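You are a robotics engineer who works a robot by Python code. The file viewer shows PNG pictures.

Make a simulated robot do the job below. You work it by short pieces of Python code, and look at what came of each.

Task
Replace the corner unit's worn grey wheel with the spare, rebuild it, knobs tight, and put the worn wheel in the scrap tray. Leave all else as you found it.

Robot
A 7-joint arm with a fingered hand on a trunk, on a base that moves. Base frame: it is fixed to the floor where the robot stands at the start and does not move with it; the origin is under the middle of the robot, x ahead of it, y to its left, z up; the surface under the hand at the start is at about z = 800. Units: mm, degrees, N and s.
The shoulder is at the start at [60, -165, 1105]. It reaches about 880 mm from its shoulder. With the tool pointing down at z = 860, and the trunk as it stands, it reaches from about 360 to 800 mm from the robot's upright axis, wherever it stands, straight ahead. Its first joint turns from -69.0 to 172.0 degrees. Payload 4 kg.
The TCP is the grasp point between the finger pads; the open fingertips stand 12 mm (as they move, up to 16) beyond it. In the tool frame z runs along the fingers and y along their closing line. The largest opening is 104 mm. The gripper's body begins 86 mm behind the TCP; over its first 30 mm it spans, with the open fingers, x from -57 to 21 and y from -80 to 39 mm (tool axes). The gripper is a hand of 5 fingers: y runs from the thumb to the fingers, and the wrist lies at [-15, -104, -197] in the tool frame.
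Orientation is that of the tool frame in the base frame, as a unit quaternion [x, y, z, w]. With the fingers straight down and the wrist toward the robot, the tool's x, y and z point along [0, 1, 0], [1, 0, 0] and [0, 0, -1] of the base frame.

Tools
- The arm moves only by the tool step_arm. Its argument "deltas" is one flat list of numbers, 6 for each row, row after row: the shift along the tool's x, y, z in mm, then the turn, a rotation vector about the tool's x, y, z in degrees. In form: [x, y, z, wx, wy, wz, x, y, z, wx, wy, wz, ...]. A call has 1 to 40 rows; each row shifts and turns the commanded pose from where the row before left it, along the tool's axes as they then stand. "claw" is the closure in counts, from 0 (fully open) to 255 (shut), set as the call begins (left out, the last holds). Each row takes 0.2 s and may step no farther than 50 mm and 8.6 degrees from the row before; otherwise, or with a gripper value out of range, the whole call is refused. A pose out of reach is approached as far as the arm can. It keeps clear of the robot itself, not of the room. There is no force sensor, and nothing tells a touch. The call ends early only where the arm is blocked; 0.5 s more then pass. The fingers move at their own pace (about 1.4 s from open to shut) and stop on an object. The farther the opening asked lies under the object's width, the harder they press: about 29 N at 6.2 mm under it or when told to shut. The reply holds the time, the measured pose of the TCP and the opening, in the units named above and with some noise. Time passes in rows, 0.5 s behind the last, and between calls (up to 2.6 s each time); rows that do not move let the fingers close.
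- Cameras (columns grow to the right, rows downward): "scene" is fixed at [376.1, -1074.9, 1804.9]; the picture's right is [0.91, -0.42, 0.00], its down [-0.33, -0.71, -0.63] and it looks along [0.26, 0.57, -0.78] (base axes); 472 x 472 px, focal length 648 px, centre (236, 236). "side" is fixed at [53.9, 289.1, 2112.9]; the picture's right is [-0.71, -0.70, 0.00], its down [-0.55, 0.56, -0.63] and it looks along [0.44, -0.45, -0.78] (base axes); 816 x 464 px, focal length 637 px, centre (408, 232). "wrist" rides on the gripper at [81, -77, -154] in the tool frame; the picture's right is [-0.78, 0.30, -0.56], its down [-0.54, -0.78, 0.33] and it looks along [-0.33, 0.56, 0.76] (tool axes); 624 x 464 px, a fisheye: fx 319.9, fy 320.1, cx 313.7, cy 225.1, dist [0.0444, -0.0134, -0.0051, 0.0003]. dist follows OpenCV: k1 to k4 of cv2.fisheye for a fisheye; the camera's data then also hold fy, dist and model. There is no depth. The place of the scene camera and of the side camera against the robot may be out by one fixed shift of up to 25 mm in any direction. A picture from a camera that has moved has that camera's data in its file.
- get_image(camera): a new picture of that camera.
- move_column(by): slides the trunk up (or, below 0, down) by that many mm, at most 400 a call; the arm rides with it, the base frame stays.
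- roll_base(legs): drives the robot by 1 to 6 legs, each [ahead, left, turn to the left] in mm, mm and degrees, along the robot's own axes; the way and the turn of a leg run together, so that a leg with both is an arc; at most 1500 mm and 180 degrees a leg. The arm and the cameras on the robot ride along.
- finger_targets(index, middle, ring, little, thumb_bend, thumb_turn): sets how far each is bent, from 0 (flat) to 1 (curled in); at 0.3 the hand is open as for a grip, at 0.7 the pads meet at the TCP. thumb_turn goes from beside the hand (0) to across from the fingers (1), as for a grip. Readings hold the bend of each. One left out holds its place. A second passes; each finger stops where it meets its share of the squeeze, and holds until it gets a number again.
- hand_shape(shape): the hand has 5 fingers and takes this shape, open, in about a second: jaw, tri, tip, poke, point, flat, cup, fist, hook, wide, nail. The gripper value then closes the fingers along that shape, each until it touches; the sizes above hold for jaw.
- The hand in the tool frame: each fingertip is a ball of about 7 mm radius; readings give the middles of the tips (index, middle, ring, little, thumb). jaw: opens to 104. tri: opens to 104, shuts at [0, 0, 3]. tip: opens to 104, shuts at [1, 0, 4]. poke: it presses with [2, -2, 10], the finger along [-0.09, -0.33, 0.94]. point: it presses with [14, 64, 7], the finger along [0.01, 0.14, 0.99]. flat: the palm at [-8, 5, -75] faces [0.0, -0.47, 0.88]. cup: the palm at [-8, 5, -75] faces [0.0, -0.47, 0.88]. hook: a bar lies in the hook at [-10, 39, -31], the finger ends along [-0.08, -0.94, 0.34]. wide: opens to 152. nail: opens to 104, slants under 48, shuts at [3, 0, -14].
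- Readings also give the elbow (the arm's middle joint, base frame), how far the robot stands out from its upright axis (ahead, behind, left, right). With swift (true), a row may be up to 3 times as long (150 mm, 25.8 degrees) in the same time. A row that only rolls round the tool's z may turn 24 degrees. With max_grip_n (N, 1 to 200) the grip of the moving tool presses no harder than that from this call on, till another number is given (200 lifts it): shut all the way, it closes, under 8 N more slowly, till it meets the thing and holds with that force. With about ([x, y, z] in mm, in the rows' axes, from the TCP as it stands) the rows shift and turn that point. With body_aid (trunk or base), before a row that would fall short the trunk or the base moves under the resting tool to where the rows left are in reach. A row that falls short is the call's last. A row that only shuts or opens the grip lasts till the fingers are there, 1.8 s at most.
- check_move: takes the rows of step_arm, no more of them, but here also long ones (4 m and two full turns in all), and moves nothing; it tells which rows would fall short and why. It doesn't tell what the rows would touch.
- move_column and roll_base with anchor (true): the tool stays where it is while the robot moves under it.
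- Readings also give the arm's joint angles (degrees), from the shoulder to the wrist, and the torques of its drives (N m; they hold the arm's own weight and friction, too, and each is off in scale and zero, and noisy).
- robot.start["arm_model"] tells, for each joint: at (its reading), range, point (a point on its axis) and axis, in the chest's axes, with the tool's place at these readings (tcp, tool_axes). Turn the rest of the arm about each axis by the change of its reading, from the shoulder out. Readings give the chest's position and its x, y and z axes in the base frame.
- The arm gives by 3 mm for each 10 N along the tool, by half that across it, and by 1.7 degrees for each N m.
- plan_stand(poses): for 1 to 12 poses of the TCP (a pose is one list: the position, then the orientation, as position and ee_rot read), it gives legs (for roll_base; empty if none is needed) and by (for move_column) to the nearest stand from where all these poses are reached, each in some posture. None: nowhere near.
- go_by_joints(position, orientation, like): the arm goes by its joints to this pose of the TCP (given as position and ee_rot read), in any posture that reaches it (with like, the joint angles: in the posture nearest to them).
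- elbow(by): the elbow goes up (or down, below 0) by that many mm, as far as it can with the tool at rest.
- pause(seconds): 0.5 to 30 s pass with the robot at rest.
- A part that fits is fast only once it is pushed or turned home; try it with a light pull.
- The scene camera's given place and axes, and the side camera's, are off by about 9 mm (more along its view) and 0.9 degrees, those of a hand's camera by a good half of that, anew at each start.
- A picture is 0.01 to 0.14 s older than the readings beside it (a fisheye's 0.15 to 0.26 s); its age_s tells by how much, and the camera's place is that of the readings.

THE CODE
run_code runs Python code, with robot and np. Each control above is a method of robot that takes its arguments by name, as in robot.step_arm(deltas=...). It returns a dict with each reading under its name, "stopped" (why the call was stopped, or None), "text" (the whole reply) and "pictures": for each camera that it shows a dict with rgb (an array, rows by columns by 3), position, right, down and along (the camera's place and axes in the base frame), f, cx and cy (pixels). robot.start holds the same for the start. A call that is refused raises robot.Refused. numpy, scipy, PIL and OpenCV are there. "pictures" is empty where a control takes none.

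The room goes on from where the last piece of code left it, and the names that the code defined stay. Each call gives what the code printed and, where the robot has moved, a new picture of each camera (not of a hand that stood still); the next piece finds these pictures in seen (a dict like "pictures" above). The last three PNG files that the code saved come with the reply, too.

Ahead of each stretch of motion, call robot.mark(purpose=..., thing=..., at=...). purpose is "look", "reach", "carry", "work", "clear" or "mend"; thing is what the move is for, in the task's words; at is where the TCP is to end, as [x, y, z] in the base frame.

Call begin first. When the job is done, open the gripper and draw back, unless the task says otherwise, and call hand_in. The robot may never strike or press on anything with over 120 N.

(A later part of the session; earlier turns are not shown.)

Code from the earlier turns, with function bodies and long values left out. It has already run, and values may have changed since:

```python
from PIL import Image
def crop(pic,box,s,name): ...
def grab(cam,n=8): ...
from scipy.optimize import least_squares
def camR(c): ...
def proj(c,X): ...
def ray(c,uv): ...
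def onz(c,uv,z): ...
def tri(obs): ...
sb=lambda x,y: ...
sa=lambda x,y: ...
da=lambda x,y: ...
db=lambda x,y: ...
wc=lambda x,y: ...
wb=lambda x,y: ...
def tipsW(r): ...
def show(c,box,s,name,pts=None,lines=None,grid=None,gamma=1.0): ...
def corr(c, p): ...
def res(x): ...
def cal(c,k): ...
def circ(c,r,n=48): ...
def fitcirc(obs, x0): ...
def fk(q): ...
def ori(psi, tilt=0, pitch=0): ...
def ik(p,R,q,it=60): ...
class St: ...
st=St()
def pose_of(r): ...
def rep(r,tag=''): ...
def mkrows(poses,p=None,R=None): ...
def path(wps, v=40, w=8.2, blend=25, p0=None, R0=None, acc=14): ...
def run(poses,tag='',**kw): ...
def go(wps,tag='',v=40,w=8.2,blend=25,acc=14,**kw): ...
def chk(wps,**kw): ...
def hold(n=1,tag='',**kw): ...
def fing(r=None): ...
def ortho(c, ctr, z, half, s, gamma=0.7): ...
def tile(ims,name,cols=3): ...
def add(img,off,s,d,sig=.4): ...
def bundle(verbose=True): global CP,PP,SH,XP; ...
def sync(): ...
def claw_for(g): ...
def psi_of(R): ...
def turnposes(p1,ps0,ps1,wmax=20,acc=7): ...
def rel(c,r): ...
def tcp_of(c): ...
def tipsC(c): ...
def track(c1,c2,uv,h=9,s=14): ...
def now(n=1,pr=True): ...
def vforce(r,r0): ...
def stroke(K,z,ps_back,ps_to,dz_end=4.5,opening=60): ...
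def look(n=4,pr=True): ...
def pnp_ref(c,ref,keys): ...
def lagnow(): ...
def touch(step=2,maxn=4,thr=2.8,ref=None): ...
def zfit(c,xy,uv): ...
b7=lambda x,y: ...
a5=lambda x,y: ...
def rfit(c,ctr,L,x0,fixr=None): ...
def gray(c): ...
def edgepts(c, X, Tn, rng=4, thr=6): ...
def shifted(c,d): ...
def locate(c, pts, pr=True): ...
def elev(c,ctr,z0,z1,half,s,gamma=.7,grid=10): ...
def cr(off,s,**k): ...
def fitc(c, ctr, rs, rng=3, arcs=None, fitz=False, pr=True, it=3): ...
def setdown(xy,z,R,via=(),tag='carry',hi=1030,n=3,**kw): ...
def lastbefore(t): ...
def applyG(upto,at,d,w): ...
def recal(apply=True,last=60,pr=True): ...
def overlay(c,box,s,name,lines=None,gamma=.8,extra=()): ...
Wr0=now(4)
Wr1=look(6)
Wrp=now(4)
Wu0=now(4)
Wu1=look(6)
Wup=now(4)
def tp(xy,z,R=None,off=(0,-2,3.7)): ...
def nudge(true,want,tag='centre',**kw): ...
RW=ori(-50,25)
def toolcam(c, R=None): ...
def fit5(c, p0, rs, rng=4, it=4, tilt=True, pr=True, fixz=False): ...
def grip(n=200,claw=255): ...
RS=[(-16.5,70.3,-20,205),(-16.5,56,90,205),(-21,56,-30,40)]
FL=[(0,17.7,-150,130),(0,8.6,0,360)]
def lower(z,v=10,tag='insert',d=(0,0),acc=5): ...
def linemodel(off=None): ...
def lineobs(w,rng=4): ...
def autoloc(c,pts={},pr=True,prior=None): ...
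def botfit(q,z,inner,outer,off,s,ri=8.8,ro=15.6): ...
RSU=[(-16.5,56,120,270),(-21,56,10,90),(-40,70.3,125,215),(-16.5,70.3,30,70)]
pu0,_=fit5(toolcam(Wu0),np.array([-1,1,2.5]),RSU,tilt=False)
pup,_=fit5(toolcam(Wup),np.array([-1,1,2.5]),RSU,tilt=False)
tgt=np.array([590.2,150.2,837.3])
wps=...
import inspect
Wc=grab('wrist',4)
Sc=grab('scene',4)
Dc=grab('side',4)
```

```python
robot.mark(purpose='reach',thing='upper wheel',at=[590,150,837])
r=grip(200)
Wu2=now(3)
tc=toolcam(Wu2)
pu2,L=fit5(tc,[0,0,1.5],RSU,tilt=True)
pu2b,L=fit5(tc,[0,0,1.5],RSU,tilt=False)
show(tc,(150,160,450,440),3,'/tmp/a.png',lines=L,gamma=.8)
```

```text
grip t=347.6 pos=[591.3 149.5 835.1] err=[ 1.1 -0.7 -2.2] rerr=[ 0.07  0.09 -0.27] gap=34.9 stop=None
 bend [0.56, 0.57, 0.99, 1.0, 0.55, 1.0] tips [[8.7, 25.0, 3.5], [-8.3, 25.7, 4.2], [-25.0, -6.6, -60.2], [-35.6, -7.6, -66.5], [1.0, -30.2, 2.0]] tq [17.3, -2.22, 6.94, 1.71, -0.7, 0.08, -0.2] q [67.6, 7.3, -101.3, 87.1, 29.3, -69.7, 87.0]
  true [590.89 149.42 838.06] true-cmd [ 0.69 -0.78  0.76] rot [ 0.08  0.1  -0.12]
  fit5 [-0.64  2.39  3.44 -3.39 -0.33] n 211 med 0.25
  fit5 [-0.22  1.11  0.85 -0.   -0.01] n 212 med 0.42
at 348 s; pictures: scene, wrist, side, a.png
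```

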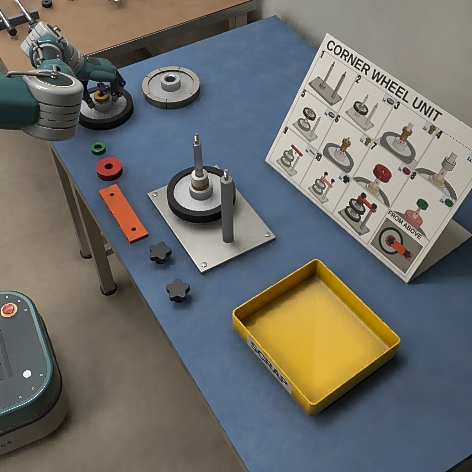

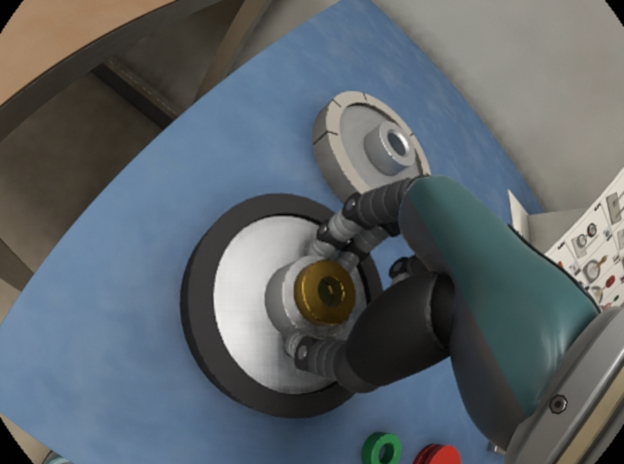

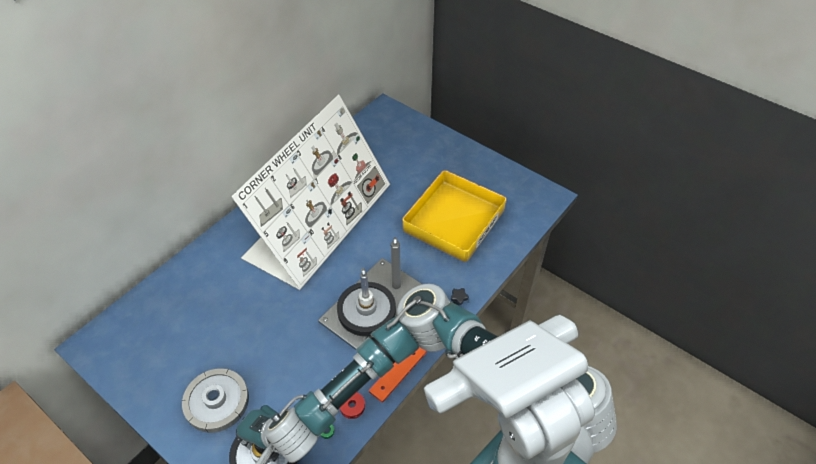

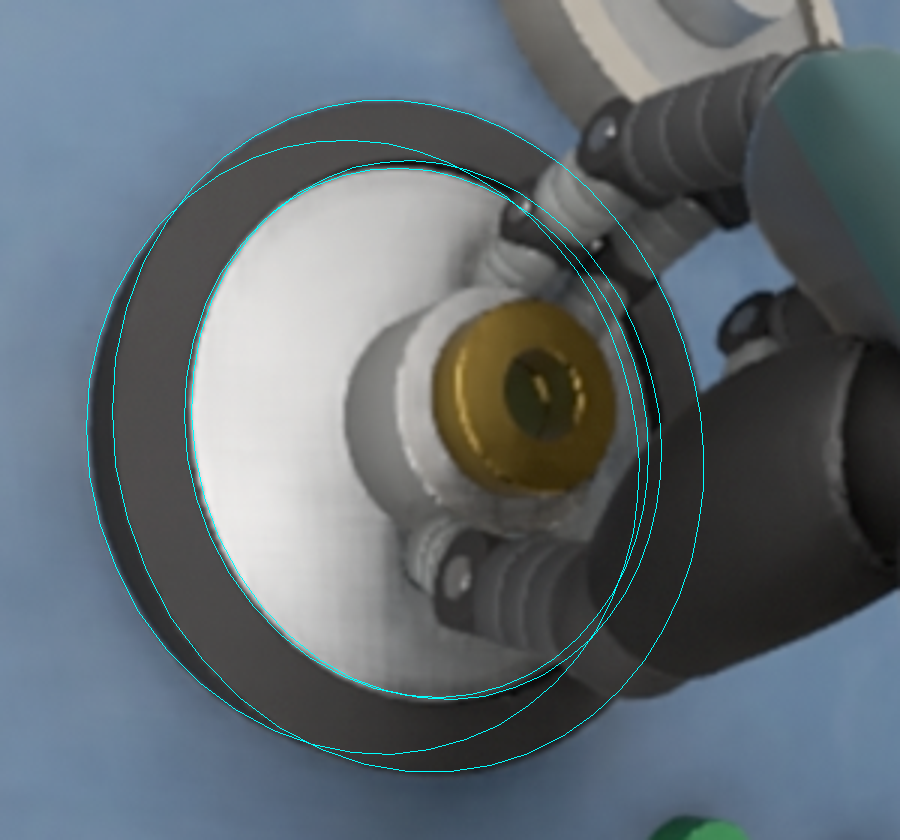

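```python
for n_,c_ in [('Wu0',Wu0),('Wu1',Wu1),('Wup',Wup),('Wu2',Wu2)]:
    r_=c_.get('r'); 
    if r_: print(n_,r_['finger_gap'],r_['bend'],r_['fingertips'])
    print(fit5(toolcam(c_),[0,0,1.5],RSU,tilt=False)[0])
ims=[show(c_,(240,190,420,400),4,'/tmp/x.png') for c_ in (Wu0,Wu1,Wu2)]
tile(ims,'/tmp/a.png')
chk([(np.array([590.2,150.2,900]),ori(10)),(np.array([620,40,1058]),ori(6)),(np.array([681,-233,1058]),ori(0))])
```

```text
Wu0 36.7 [0.56, 0.56, 0.98, 0.99, 0.55, 1.0] [[9.7, 24.7, 4.3], [-9.3, 26.0, 3.8], [-24.6, -7.7, -59.6], [-37.1, -7.7, -65.1], [0.4, -29.0, 3.3]]
  fit5 [ 0.58 -0.77  1.26 -0.   -0.  ] n 206 med 0.36
[ 0.58 -0.77  1.26 -0.   -0.  ]
Wu1 34.1 [0.56, 0.56, 1.0, 1.0, 0.55, 1.0] [[9.7, 24.7, 4.3], [-7.4, 25.4, 4.0], [-25.3, -4.1, -65.9], [-37.4, -5.2, -70.7], [0.4, -29.0, 3.3]]
  fit5 [ 0.08  0.83  2.68 -4.12 -0.  ] n 204 med 0.26
[ 0.08  0.83  2.68 -4.12 -0.  ]
Wup 69.2 [0.44, 0.44, 0.95, 0.97, 0.43, 0.99] [[8.7, 40.5, 4.4], [-8.2, 41.4, 3.9], [-24.7, -7.0, -56.2], [-36.0, -7.7, -61.8], [0.0, -41.9, 2.6]]
  fit5 [ 0.08  1.21  3.61 -4.24 -0.  ] n 206 med 0.25
[ 0.08  1.21  3.61 -4.24 -0.  ]
Wu2 34.9 [0.56, 0.57, 0.99, 1.0, 0.55, 1.0] [[8.7, 25.0, 3.5], [-8.3, 25.7, 4.2], [-25.0, -6.6, -60.2], [-35.6, -7.6, -66.5], [1.0, -30.2, 2.0]]
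  fit5 [-0.22  1.11  0.85 -0.   -0.01] n 212 med 0.42
[-0.22  1.11  0.85 -0.   -0.01]
16 every row is in reach
fingertips at the last pose, as now bent (base frame): [[707.0, -224.0, 1055.0], [706.0, -242.0, 1055.0], [674.0, -258.0, 1119.0], [673.0, -269.0, 1126.0], [651.0, -233.0, 1055.0]]
at 348 s; pictures: scene, wrist, side, x.png
```

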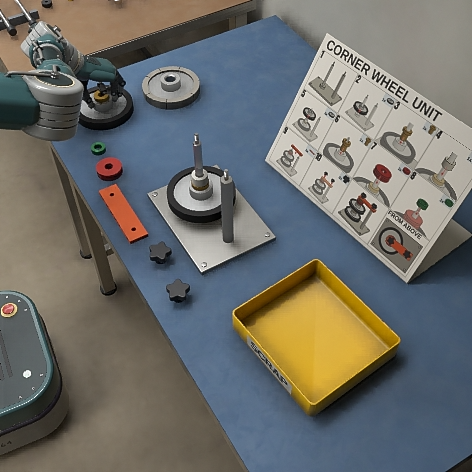

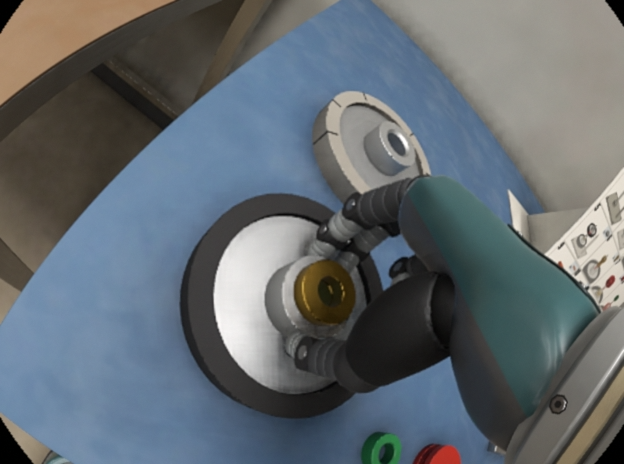

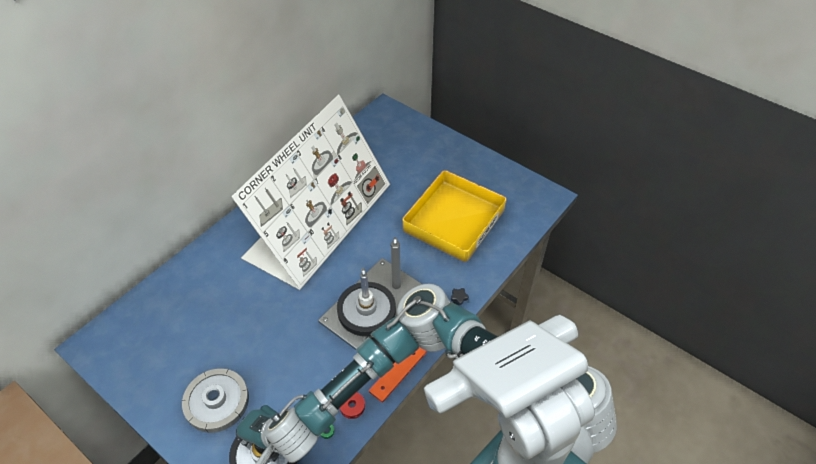

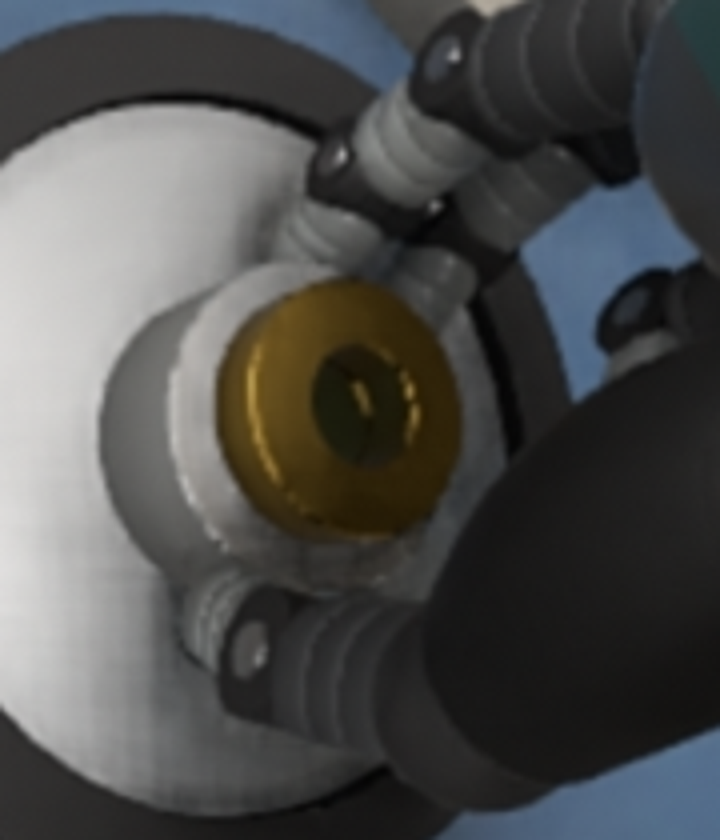

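```python
robot.mark(purpose='carry',thing='upper wheel',at=[681,-233,935])
r=go([(np.array([590.2,150.2,905]),ori(10),30),(np.array([635,-30,1064]),ori(5)),(np.array([681,-232.9,1064]),ori(0)),(np.array([681,-232.9,1049]),ori(0),12)],'carry',blend=25)
fing()
Wu3=look(4); wu3=autoloc(Wu3)
tc=toolcam(Wu3)
pu3,L=fit5(tc,[0,0,1.5],RSU,tilt=True)
pf3,L2=fit5(tc,[-.5,.5,12],FL,tilt=False)
pf1,_=fit5(toolcam(Wu1),[-.5,.5,12],FL,tilt=False)
pf0,_=fit5(toolcam(Wu0),[-.5,.5,12],FL,tilt=False)
wu0=autoloc(Wu0); wu1=autoloc(Wu1)
ims=[show(c_,(170,180,420,430),3,'/tmp/x.png') for c_ in (Wu1,Wu3)]
tile(ims,'/tmp/a.png')
```

```text
carry t=352.3 pos=[ 681.2 -234.9 1050.6] err=[ 0.2 -2.   1.6] rerr=[0.16 0.   0.  ] gap=32.9 stop=None
 bend [0.56, 0.57, 1.0, 1.0, 0.55, 1.0] tips [[8.7, 25.0, 3.5], [-8.7, 23.2, 3.6], [-25.0, -3.6, -65.3], [-38.0, -5.3, -71.0], [0.7, -29.1, 3.2]] tq [18.67, 0.75, 11.06, 1.14, -0.82, 0.99, -0.05] q [84.1, 59.0, -83.8, 101.2, 60.7, -65.0, 47.6]
  look read-cmd [ 0.3 -1.8  1.6] cam-cmd [-0.24 -2.55  2.55] rot [0.01 0.1  0.16]
  autoloc shift [-0.74  0.83 -0.33] tcp [ 680.02 -234.62 1051.21] sd [0.13 0.12 0.59] [(0, 36), (1, 5), (2, 0), (3, 26), (4, 8)] med 0.1
  fit5 [-0.84  2.25  1.85 -4.2  -0.47] n 198 med 0.31
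  fit5 [ 0.18  1.11 10.64  0.    0.  ] n 111 med 0.18
  fit5 [ 1.41 -1.23  9.76 -0.    0.  ] n 111 med 0.17
  fit5 [ 0.4  -0.74 11.41  0.    0.  ] n 76 med 0.19
  autoloc shift [-0.7   1.84  0.4 ] tcp [ 680.44 -232.14  936.26] sd [0.1  0.09 0.24] [(0, 36), (1, 5), (2, 7), (3, 27), (4, 11)] med 0.11
  autoloc shift [-0.64  0.72 -1.27] tcp [ 680.25 -232.52 1055.  ] sd [0.13 0.12 0.61] [(0, 36), (1, 5), (2, 0), (3, 28), (4, 7)] med 0.07
at 353 s; pictures: scene, wrist, side, x.png, a.png
```

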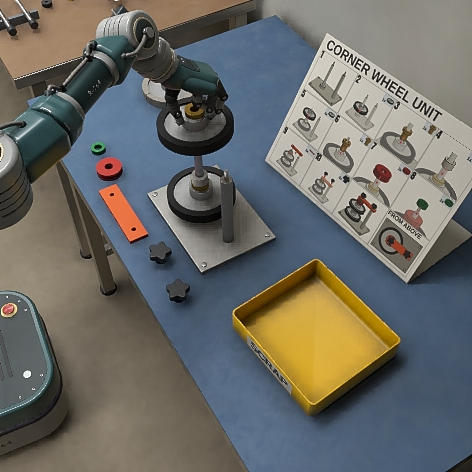

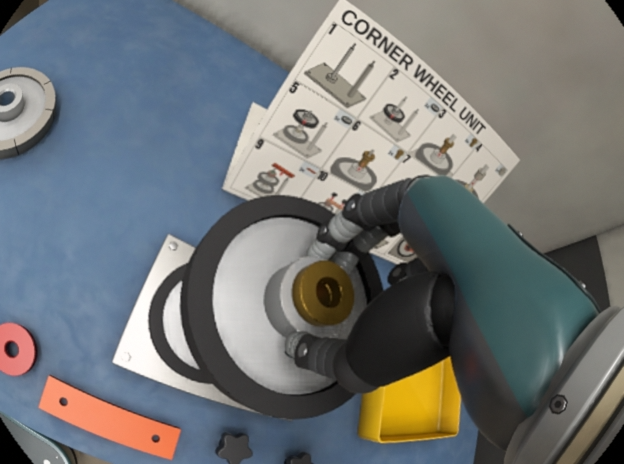

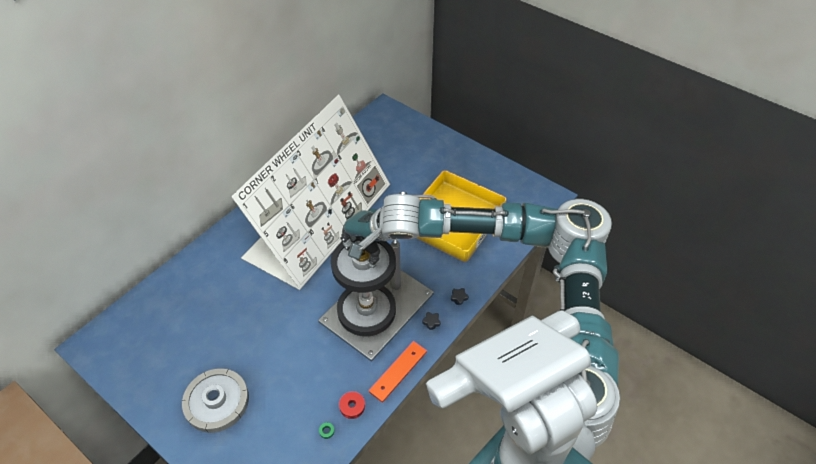

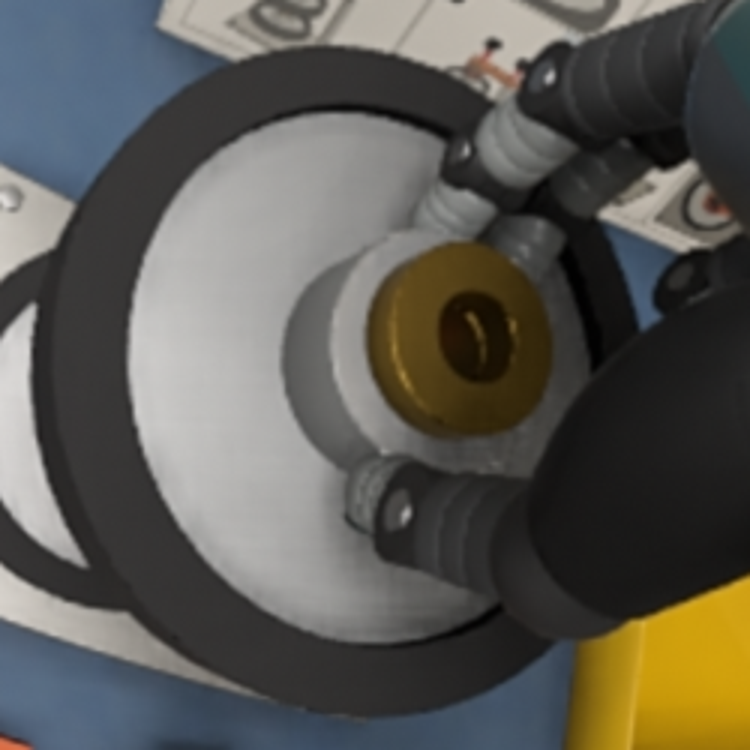

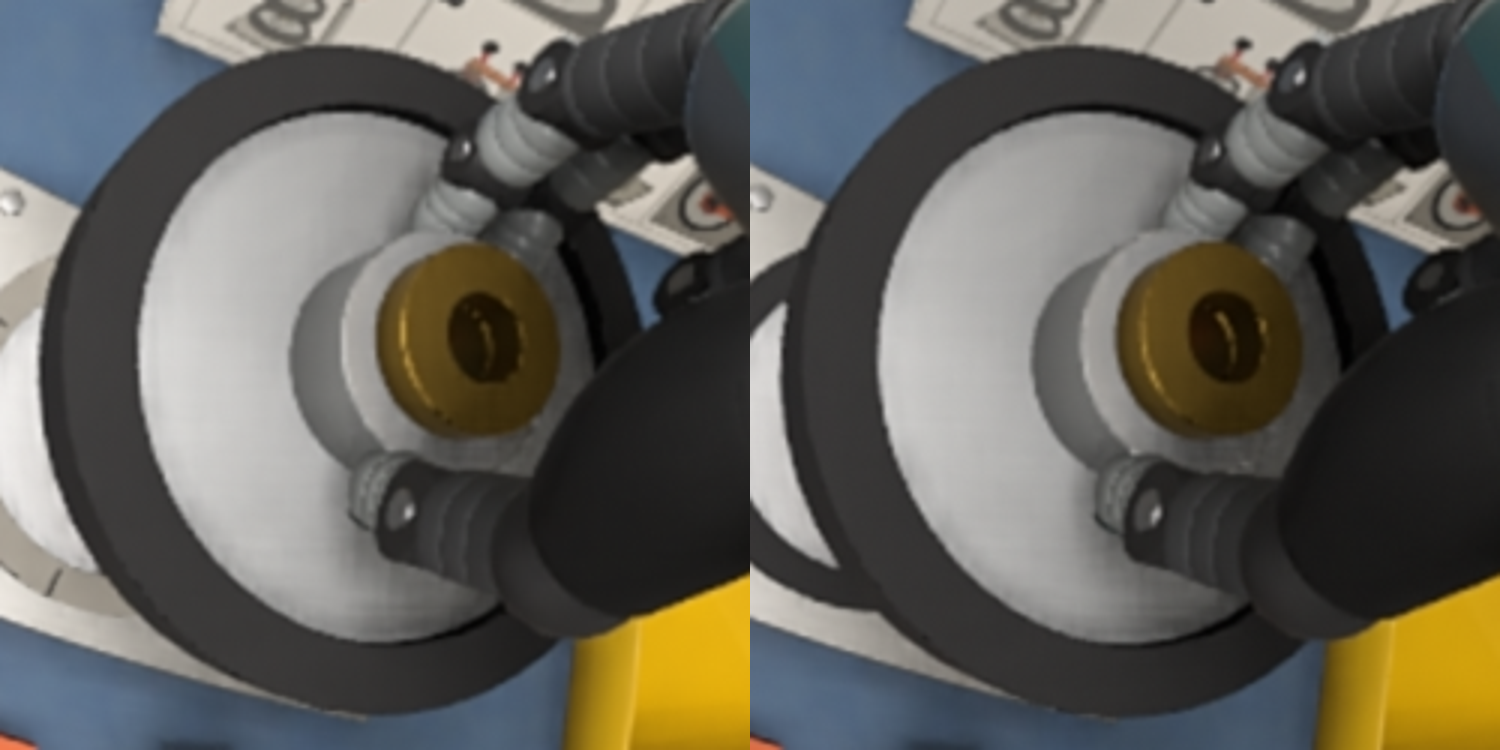

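```python
ref0=st.r
lower(1013,v=12,d=(0.5,0.9))
Wu4=look(3); wu4=autoloc(Wu4); tc=toolcam(Wu4)
pf4,L2=fit5(tc,[-.5,.5,12],FL,tilt=False)
print('flange at',wu4['tcp']+pf4[:3], 'force',vforce(st.r,ref0)[1])
show(Wu4,(170,180,420,430),3,'/tmp/a.png')
```

```text
insert t=354.0 pos=[ 681.8 -233.5 1013.2] err=[ 0.3 -1.5  0.2] rerr=[ 0.16  0.   -0.  ] gap=32.2 stop=None
   f [-0.42 -0.75  0.36]
  look read-cmd [ 0.3 -1.6  0.6] cam-cmd [ 0.04 -0.4   2.02] rot [0.02 0.04 0.17]
  autoloc shift [-1.81  0.27 -1.2 ] tcp [ 679.73 -232.14 1013.81] sd [0.12 0.11 0.51] [(0, 36), (1, 4), (2, 1), (3, 30), (4, 11)] med 0.1
  fit5 [ 1.33 -0.92  8.67  0.    0.  ] n 115 med 0.16
flange at [ 681.06 -233.06 1022.48] force [-1.56 -1.13  1.35]
at 355 s; pictures: scene, wrist, side, a.png
```

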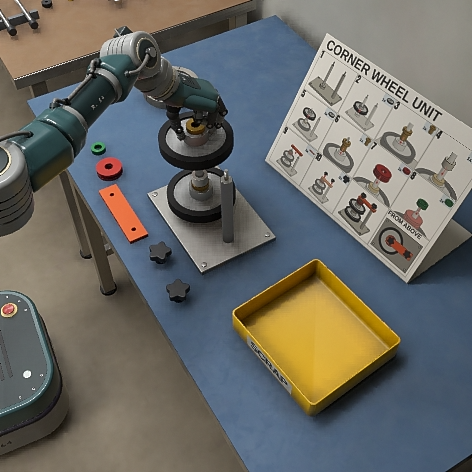

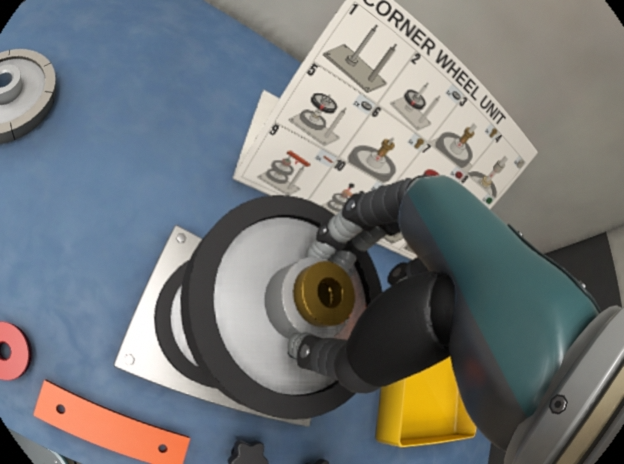

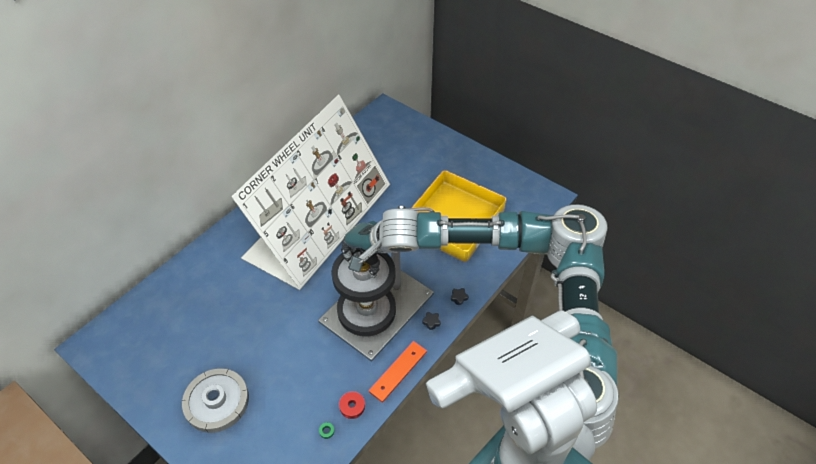

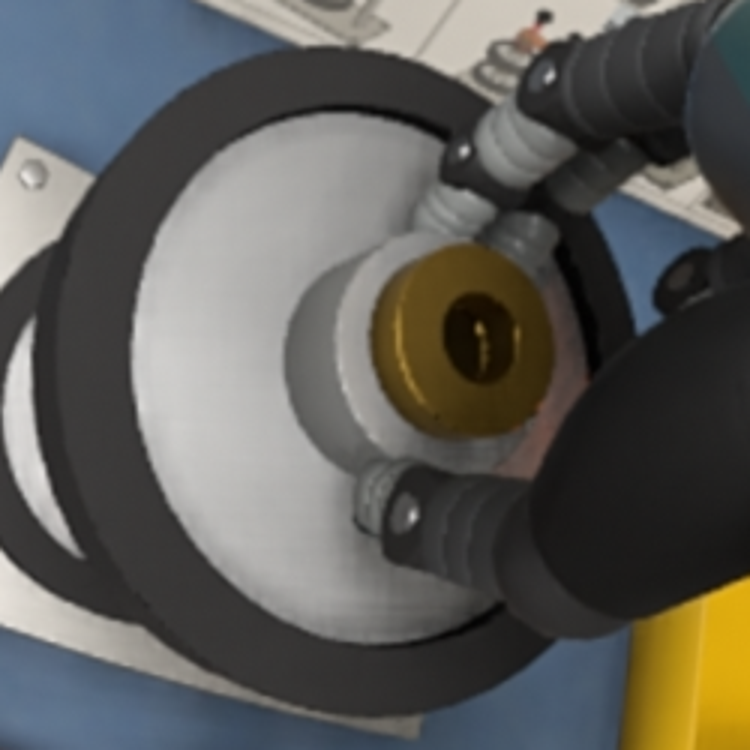

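```python
ref1=st.r
for z in (1007,1001):
    r=go([(np.r_[st.p[:2],z],st.R,3)],'insert',acc=5); f=vforce(r,ref1)[1]; print('  f',f)
    if f[2]<-4: break
Wu5=now(3); wu5=autoloc(Wu5); tc=toolcam(Wu5)
pf5,L2=fit5(tc,[-.5,.5,12],FL,tilt=False)
print('flange at',wu5['tcp']+pf5[:3])
show(Wu5,(170,180,420,430),3,'/tmp/a.png')
```

```text
insert t=355.5 pos=[ 682.3 -233.2 1008.6] err=[ 0.8 -1.2  1.6] rerr=[ 0.08 -0.08 -0.  ] gap=31.9 stop=None
  f [ 0.92  0.4  -1.54]
insert t=356.3 pos=[ 681.8 -232.9 1001.8] err=[ 0.3 -0.9  0.8] rerr=[ 0.16  0.   -0.  ] gap=31.9 stop=None
  f [ 0.71  0.57 -1.61]
  true [ 679.67 -232.65 1002.35] true-cmd [-1.83 -0.65  1.35] rot [0.13 0.2  0.07]
  autoloc shift [ 0.82 -0.33  1.77] tcp [ 680.49 -232.98 1004.12] sd [0.1  0.1  0.39] [(0, 36), (1, 5), (2, 2), (3, 36), (4, 12)] med 0.06
  fit5 [ 0.95 -0.13  9.38 -0.    0.  ] n 111 med 0.33
flange at [ 681.44 -233.11 1013.49]
at 356 s; pictures: scene, wrist, side, a.png
```

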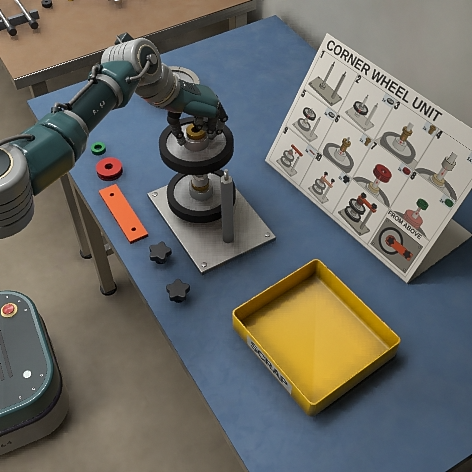

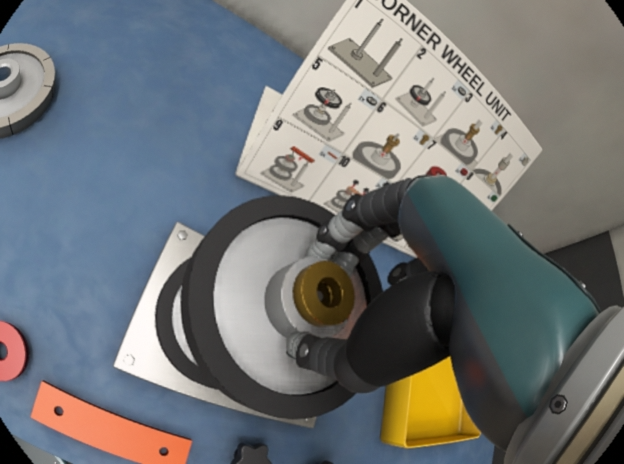

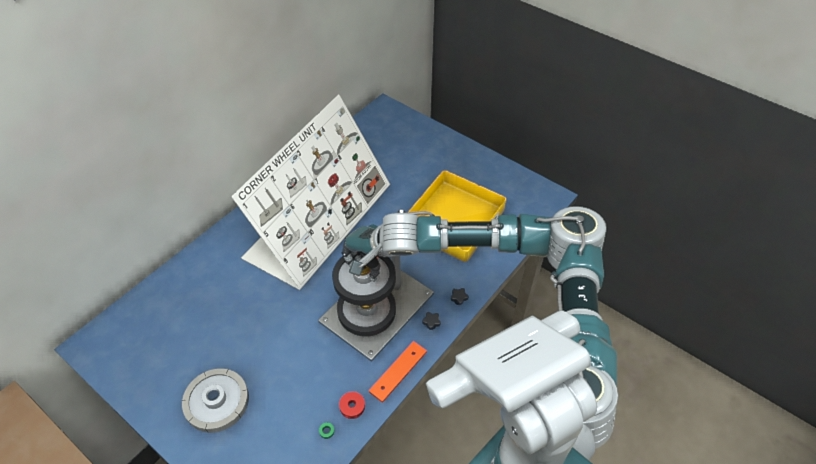

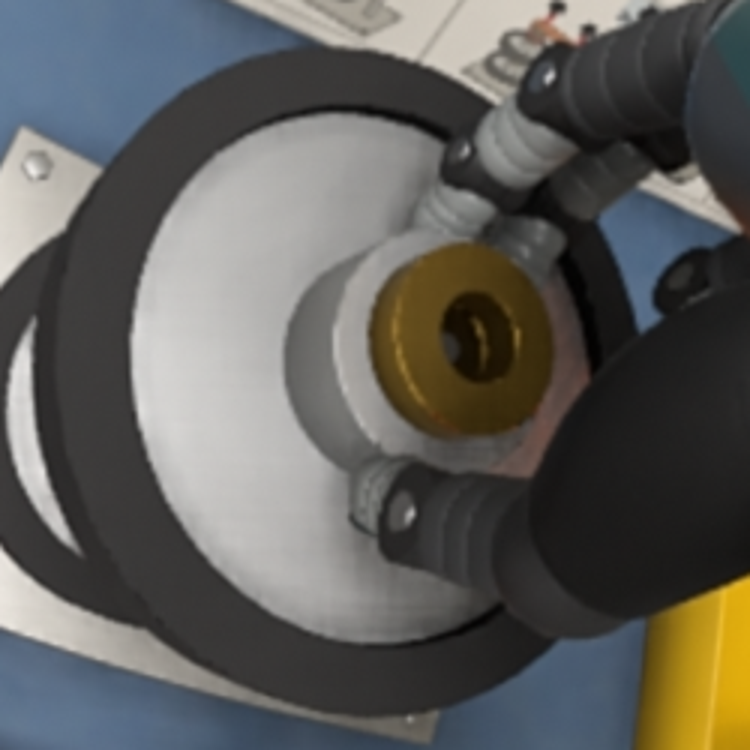

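```python
r=go([(np.r_[st.p[:2]+[-.2,0],937],st.R,12)],'insert',acc=5); f=vforce(r,ref1)[1]; print('  f',f)
if f[2]>-4: print(touch(1.5,3))
Wu6=now(3); wu6=autoloc(Wu6); tc=toolcam(Wu6)
pf6,L2=fit5(tc,[-.5,.5,11],FL,tilt=False)
print('flange at',wu6['tcp']+pf6[:3],'was',wu0['tcp']+pf0[:3])
ims=[show(c_,(110,180,430,440),2.5,'/tmp/a.png') for c_ in (Wu0,Wu6)]
tile(ims,'/tmp/a.png')
```

```text
insert t=358.0 pos=[ 681.8 -231.6  937.8] err=[0.5 0.4 0.8] rerr=[ 0.16  0.   -0.  ] gap=31.9 stop=None
  f [-1.07  0.5   0.31]
touch t=358.5 pos=[ 683.  -231.5  935.1] err=[ 1.7  0.5 -0.4] rerr=[ 0.16  0.   -0.  ] gap=31.9 stop=None
   f [ 0.64 -0.27 -0.54]
touch t=358.9 pos=[ 682.6 -231.5  935.5] err=[1.3 0.5 1.5] rerr=[ 0.08 -0.08 -0.  ] gap=31.9 stop=None
   f [-0.27 -0.72 -1.66]
touch t=359.5 pos=[ 682.6 -231.8  935.2] err=[1.3 0.2 2.7] rerr=[ 0.08 -0.08 -0.  ] gap=31.9 stop=None
   f [-0.3  -0.9  -4.01]
True
  true [ 681.24 -232.56  936.59] true-cmd [-0.06 -0.56  4.09] rot [0.19 0.11 0.1 ]
  autoloc shift [-0.39  0.53  1.  ] tcp [ 680.86 -232.03  937.59] sd [0.09 0.09 0.24] [(0, 36), (1, 4), (2, 8), (3, 28), (4, 11)] med 0.09
  fit5 [-0.15 -0.51 10.47  0.    0.  ] n 77 med 0.23
flange at [ 680.71 -232.54  948.05] was [ 680.84 -232.88  947.68]
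at 359 s; pictures: scene, wrist, side, a.png
```

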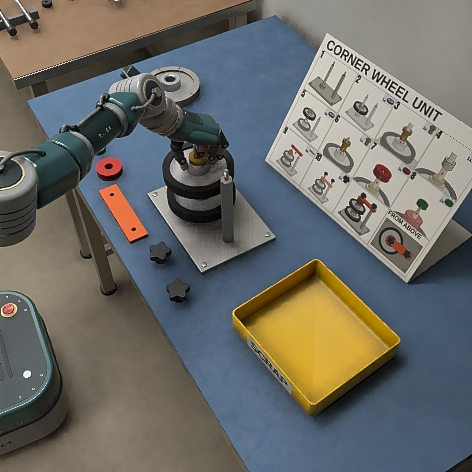

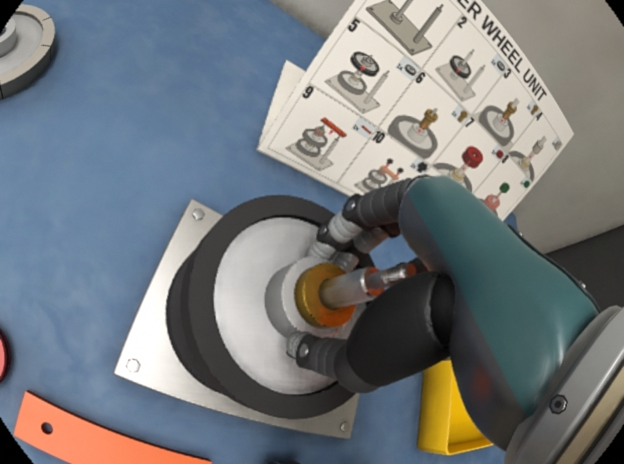

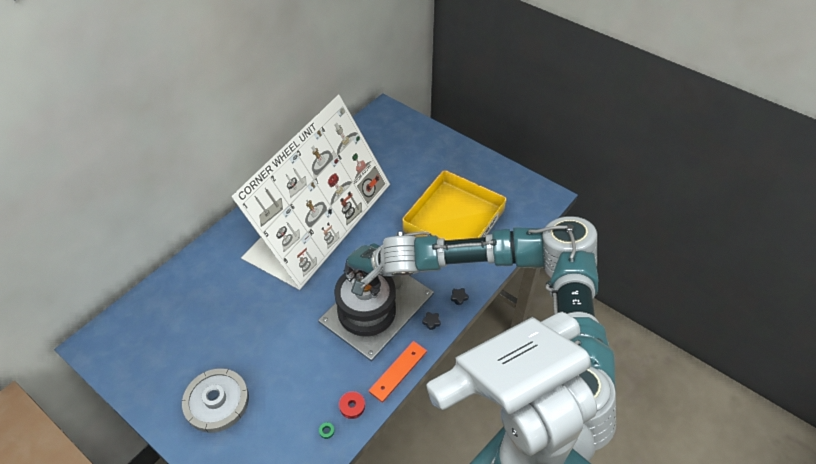

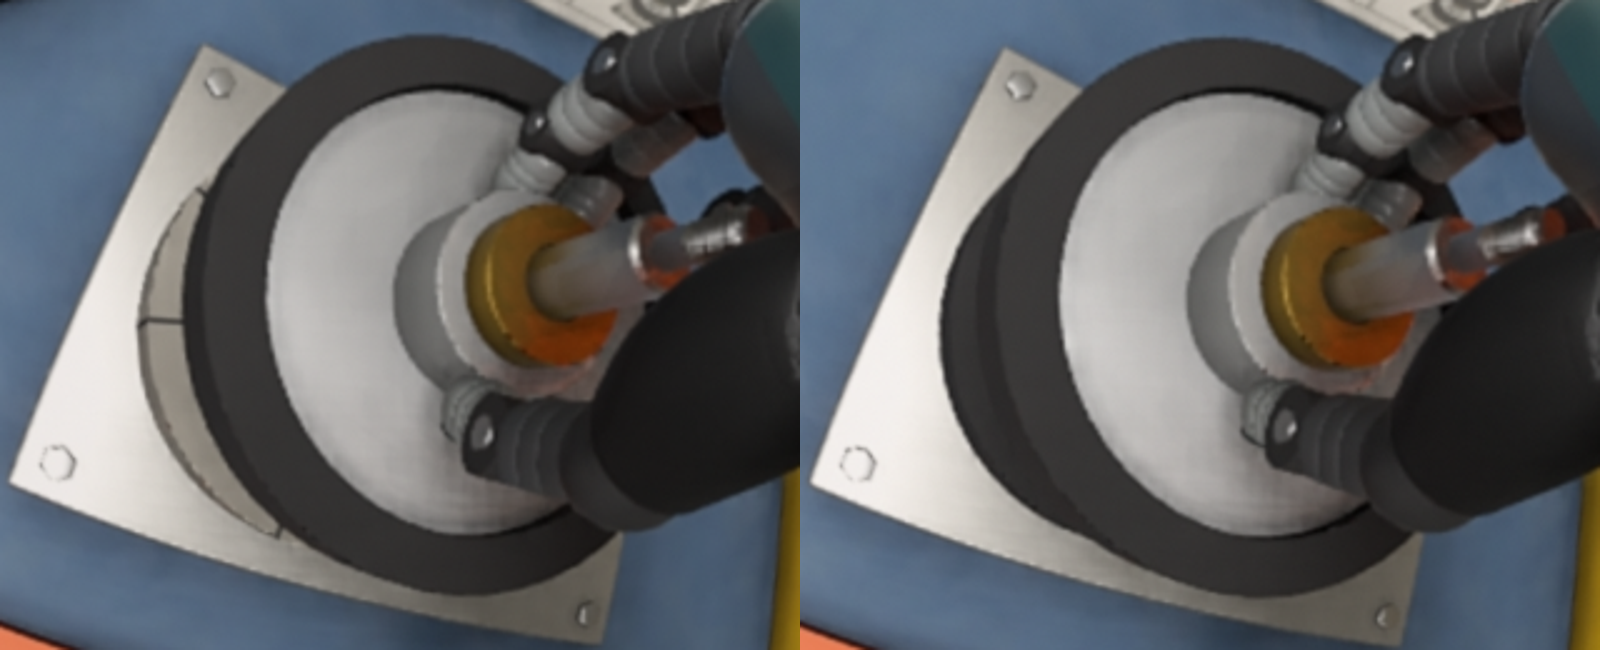

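```python
robot.mark(purpose='clear',thing='upper wheel',at=[681,-232,1030])
r=run([(st.p+[0,0,1.5],st.R),(st.p+[0,0,3],st.R)],'open',claw=claw_for(74)); fing()
robot.mark(purpose='reach',thing='red pulley',at=[540.5,-51.5,814])
r=go([(np.r_[st.p[:2],1040],ori(0),30),(np.array([600,-128,1025]),ori(0)),(np.array([540.5,-51.5,905]),ori(0)),(np.array([540.5,-51.5,848]),ori(0),20)],'reach',blend=22)
Wr2=look(4); wr2=autoloc(Wr2)
for n_,c_ in [('Wr0',Wr0),('Wr1',Wr1),('Wrp',Wrp)]:
    p_,R_=tcp_of(c_); print(n_,p_,psi_of(R_), c_.get('r',{}).get('finger_gap'), c_.get('r',{}).get('fingertips'))
ims=[show(c_,(170,180,420,430),2,'/tmp/a.png') for c_ in (Wr0,Wr1,Wrp,Wr2)]
tile(ims,'/tmp/a.png',2)
```

```text
open t=360.3 pos=[ 681.2 -233.   936.8] err=[-0.1 -1.   1.3] rerr=[ 0.08 -0.08 -0.  ] gap=45.8 stop=None
 bend [0.53, 0.53, 1.0, 1.0, 0.51, 1.0] tips [[8.4, 29.4, 4.0], [-9.0, 28.9, 4.8], [-24.8, -5.1, -65.5], [-37.1, -5.9, -70.4], [-0.5, -33.7, 2.3]] tq [15.8, 3.67, 8.06, 1.42, -0.35, 0.43, -0.19] q [73.1, 56.7, -87.8, 97.3, 49.5, -53.8, 53.7]
reach t=364.2 pos=[540.7 -51.9 848.5] err=[ 0.2 -0.4  0.5] rerr=[0.16 0.   0.  ] gap=76.2 stop=None
  look read-cmd [ 0.2 -0.4  0.7] cam-cmd [0.07 0.33 1.56] rot [0.05 0.13 0.08]
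  autoloc shift [-0.65 -0.14 -1.51] tcp [539.92 -51.31 848.05] sd [1.6  1.51 0.95] [(1, 0), (2, 0), (4, 13)] med 0.13
Wr0 [ 682.12 -231.8   963.12] -0.08113234116858413 47.2 [[8.8, 29.3, 4.6], [-9.4, 28.8, 4.2], [-25.6, -6.9, -58.7], [-35.5, -8.4, -63.8], [-0.5, -34.0, 2.5]]
Wr1 [ 679.93 -230.41 1027.22] -0.15703388512130767 45.4 [[9.8, 27.4, 4.3], [-8.9, 28.2, 4.2], [-25.0, -4.6, -64.5], [-36.9, -5.8, -70.6], [-0.5, -34.0, 2.5]]
Wrp [540.3  -51.36 815.03] -0.060670636981065 70.1 [[9.3, 42.1, 4.0], [-8.1, 41.8, 4.1], [-24.6, -6.1, -60.9], [-36.5, -7.3, -66.9], [0.5, -44.4, 3.2]]
at 365 s; pictures: scene, wrist, side, a.png
```

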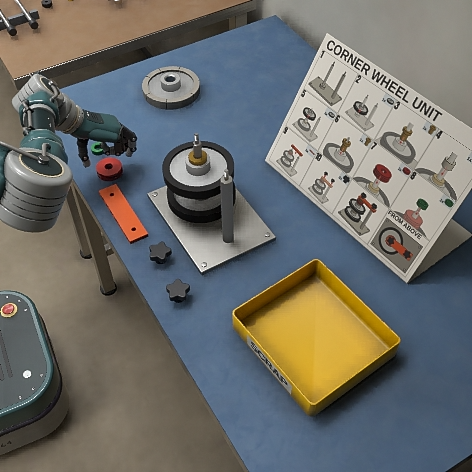

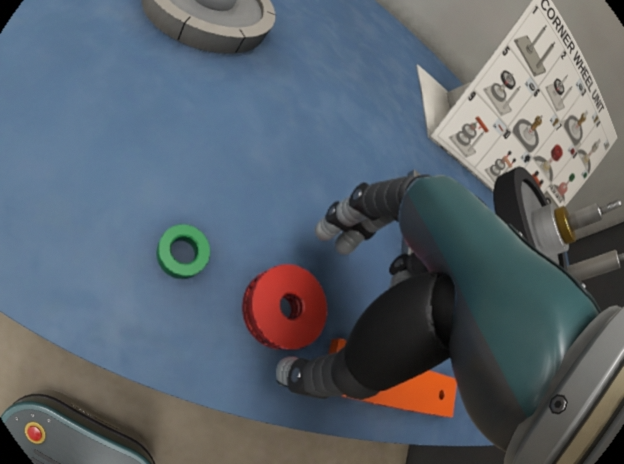

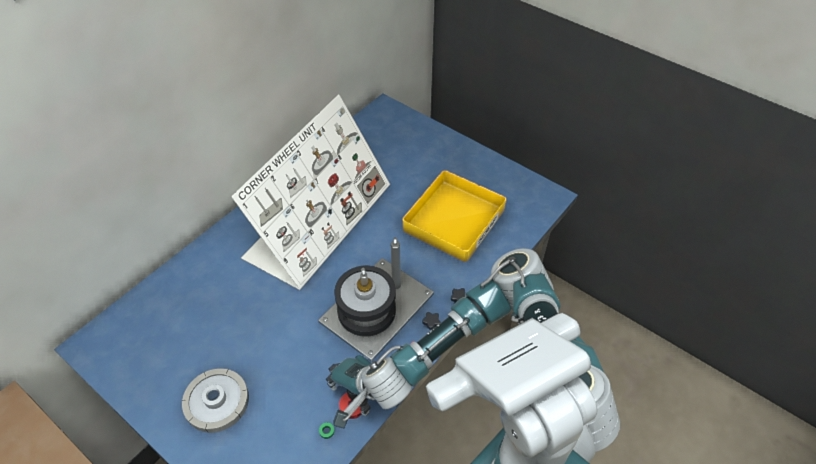

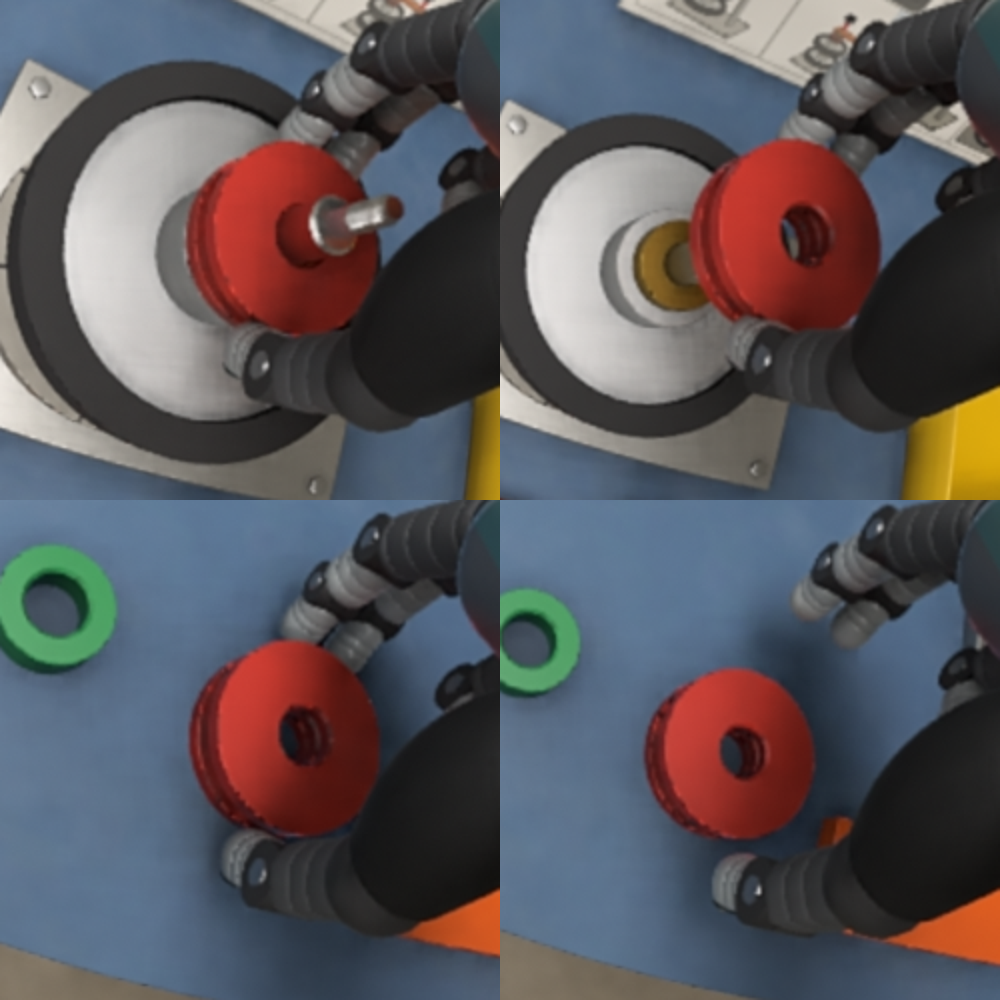

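```python
def rfitc(c,p0,circles,rng=4,it=4):
    # level circles with free radii, z fixed
    p=np.r_[p0[:2],[k[1] for k in circles]].astype(float)
    for k in range(it):
        E=[]
        for j,(z,r_,*ar) in enumerate(circles):
            t=np.radians(np.linspace(*(ar or(0,360)),60,endpoint=False)); U=np.c_[np.cos(t),np.sin(t),0*t]; Tn=np.c_[-np.sin(t),np.cos(t),0*t]
            X=U*p[2+j]+np.r_[p[:2],p0[2]+z]
            uv,n,ok=edgepts(c,X,Tn,rng if k<2 else 2); E.append((j,z,U[ok],uv[ok],n[ok]))
        f=lambda q:np.concatenate([((proj(c,U*q[2+j]+np.r_[q[:2],p0[2]+z])-uv)*n).sum(1) for j,z,U,uv,n in E])
        s=least_squares(f,p,loss='cauchy',f_scale=.4); p=s.x
    print('  rfitc',p,'n',len(s.fun),'med',np.median(np.abs(s.fun)).round(2))
    return p,[circ(np.r_[p[:2],p0[2]+k[0]],p[2+j]) for j,k in enumerate(circles)]
tc=toolcam(Wr2)
pr_,L=rfitc(tc,[0,0,819-849.],[(0,27,-120,30),(0,8.7,60,250)])
pg_,L2=rfitc(tc,[-4.5,75.5,813-849.],[(0,16,-120,30),(0,9,60,250)])
show(tc,(140,200,360,380),4,'/tmp/a.png',lines=L+L2)
```

```text
  rfitc [-1.73  0.1  28.21  8.58] n 120 med 0.15
  rfitc [-3.94 75.72 15.64  9.16] n 120 med 0.14
at 365 s; pictures: a.png
```

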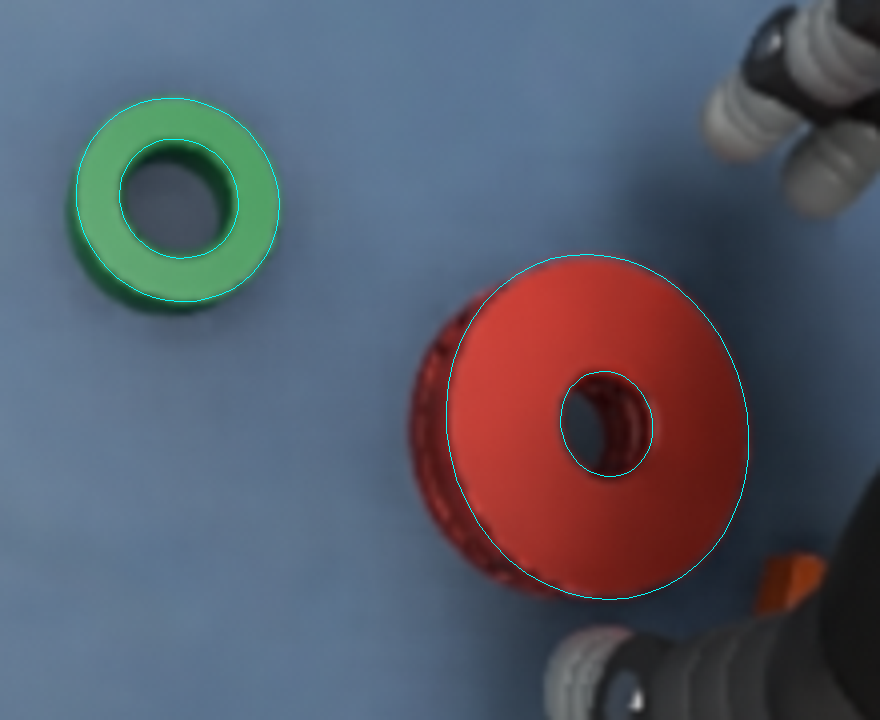

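```python
RR=[(0,28.2,-120,30),(0,8.6,60,250)]; RG=[(0,15.65,-120,30),(0,9.15,60,250)]
GREEN=wr2['tcp'][:2]*.5+np.array(st.r['position'][:2])*.5+pg_[:2]; print(GREEN)
r=go([(np.array([540.7,-51.5,813.8]),ori(0),14)],'reach',acc=6)
r=grip(12)
Wr3=now(3)
for c_ in (Wr0,Wr1,Wr3): fit5(toolcam(c_),[-2,0,4],RR,tilt=False)
ims=[show(c_,(230,200,400,380),3,'/tmp/a.png') for c_ in (Wr1,Wr3)]
tile(ims,'/tmp/a.png',2)
```

```text
[536.37  24.11]
reach t=366.0 pos=[540.8 -50.8 815.8] err=[0.1 0.7 2. ] rerr=[0.16 0.   0.  ] gap=76.2 stop=None
grip t=367.7 pos=[540.8 -51.  816.1] err=[0.1 0.5 2.3] rerr=[0.16 0.   0.  ] gap=49.2 stop=None
grip t=368.7 pos=[540.8 -51.  815.9] err=[0.1 0.5 2.1] rerr=[0.16 0.   0.  ] gap=46.0 stop=None
 bend [0.54, 0.54, 1.0, 1.0, 0.52, 1.0] tips [[9.3, 27.9, 4.3], [-8.9, 28.9, 2.4], [-25.1, -7.0, -64.1], [-36.0, -8.7, -68.9], [0.2, -34.8, 2.9]] tq [13.32, 1.42, 6.37, 3.95, -0.78, 0.14, -0.11] q [58.5, 38.8, -98.7, 112.0, 16.7, -71.7, 91.6]
  true [539.94 -50.53 818.19] true-cmd [-0.76  0.97  4.39] rot [-0.04  0.13  0.06]
  fit5 [-2.64  1.05  3.92 -0.    0.  ] n 113 med 0.36
  fit5 [-0.22 -1.11  1.91  0.    0.  ] n 106 med 0.18
  fit5 [-2.84  0.04  5.67 -0.   -0.  ] n 109 med 0.35
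at 369 s; pictures: scene, wrist, side, a.png
```

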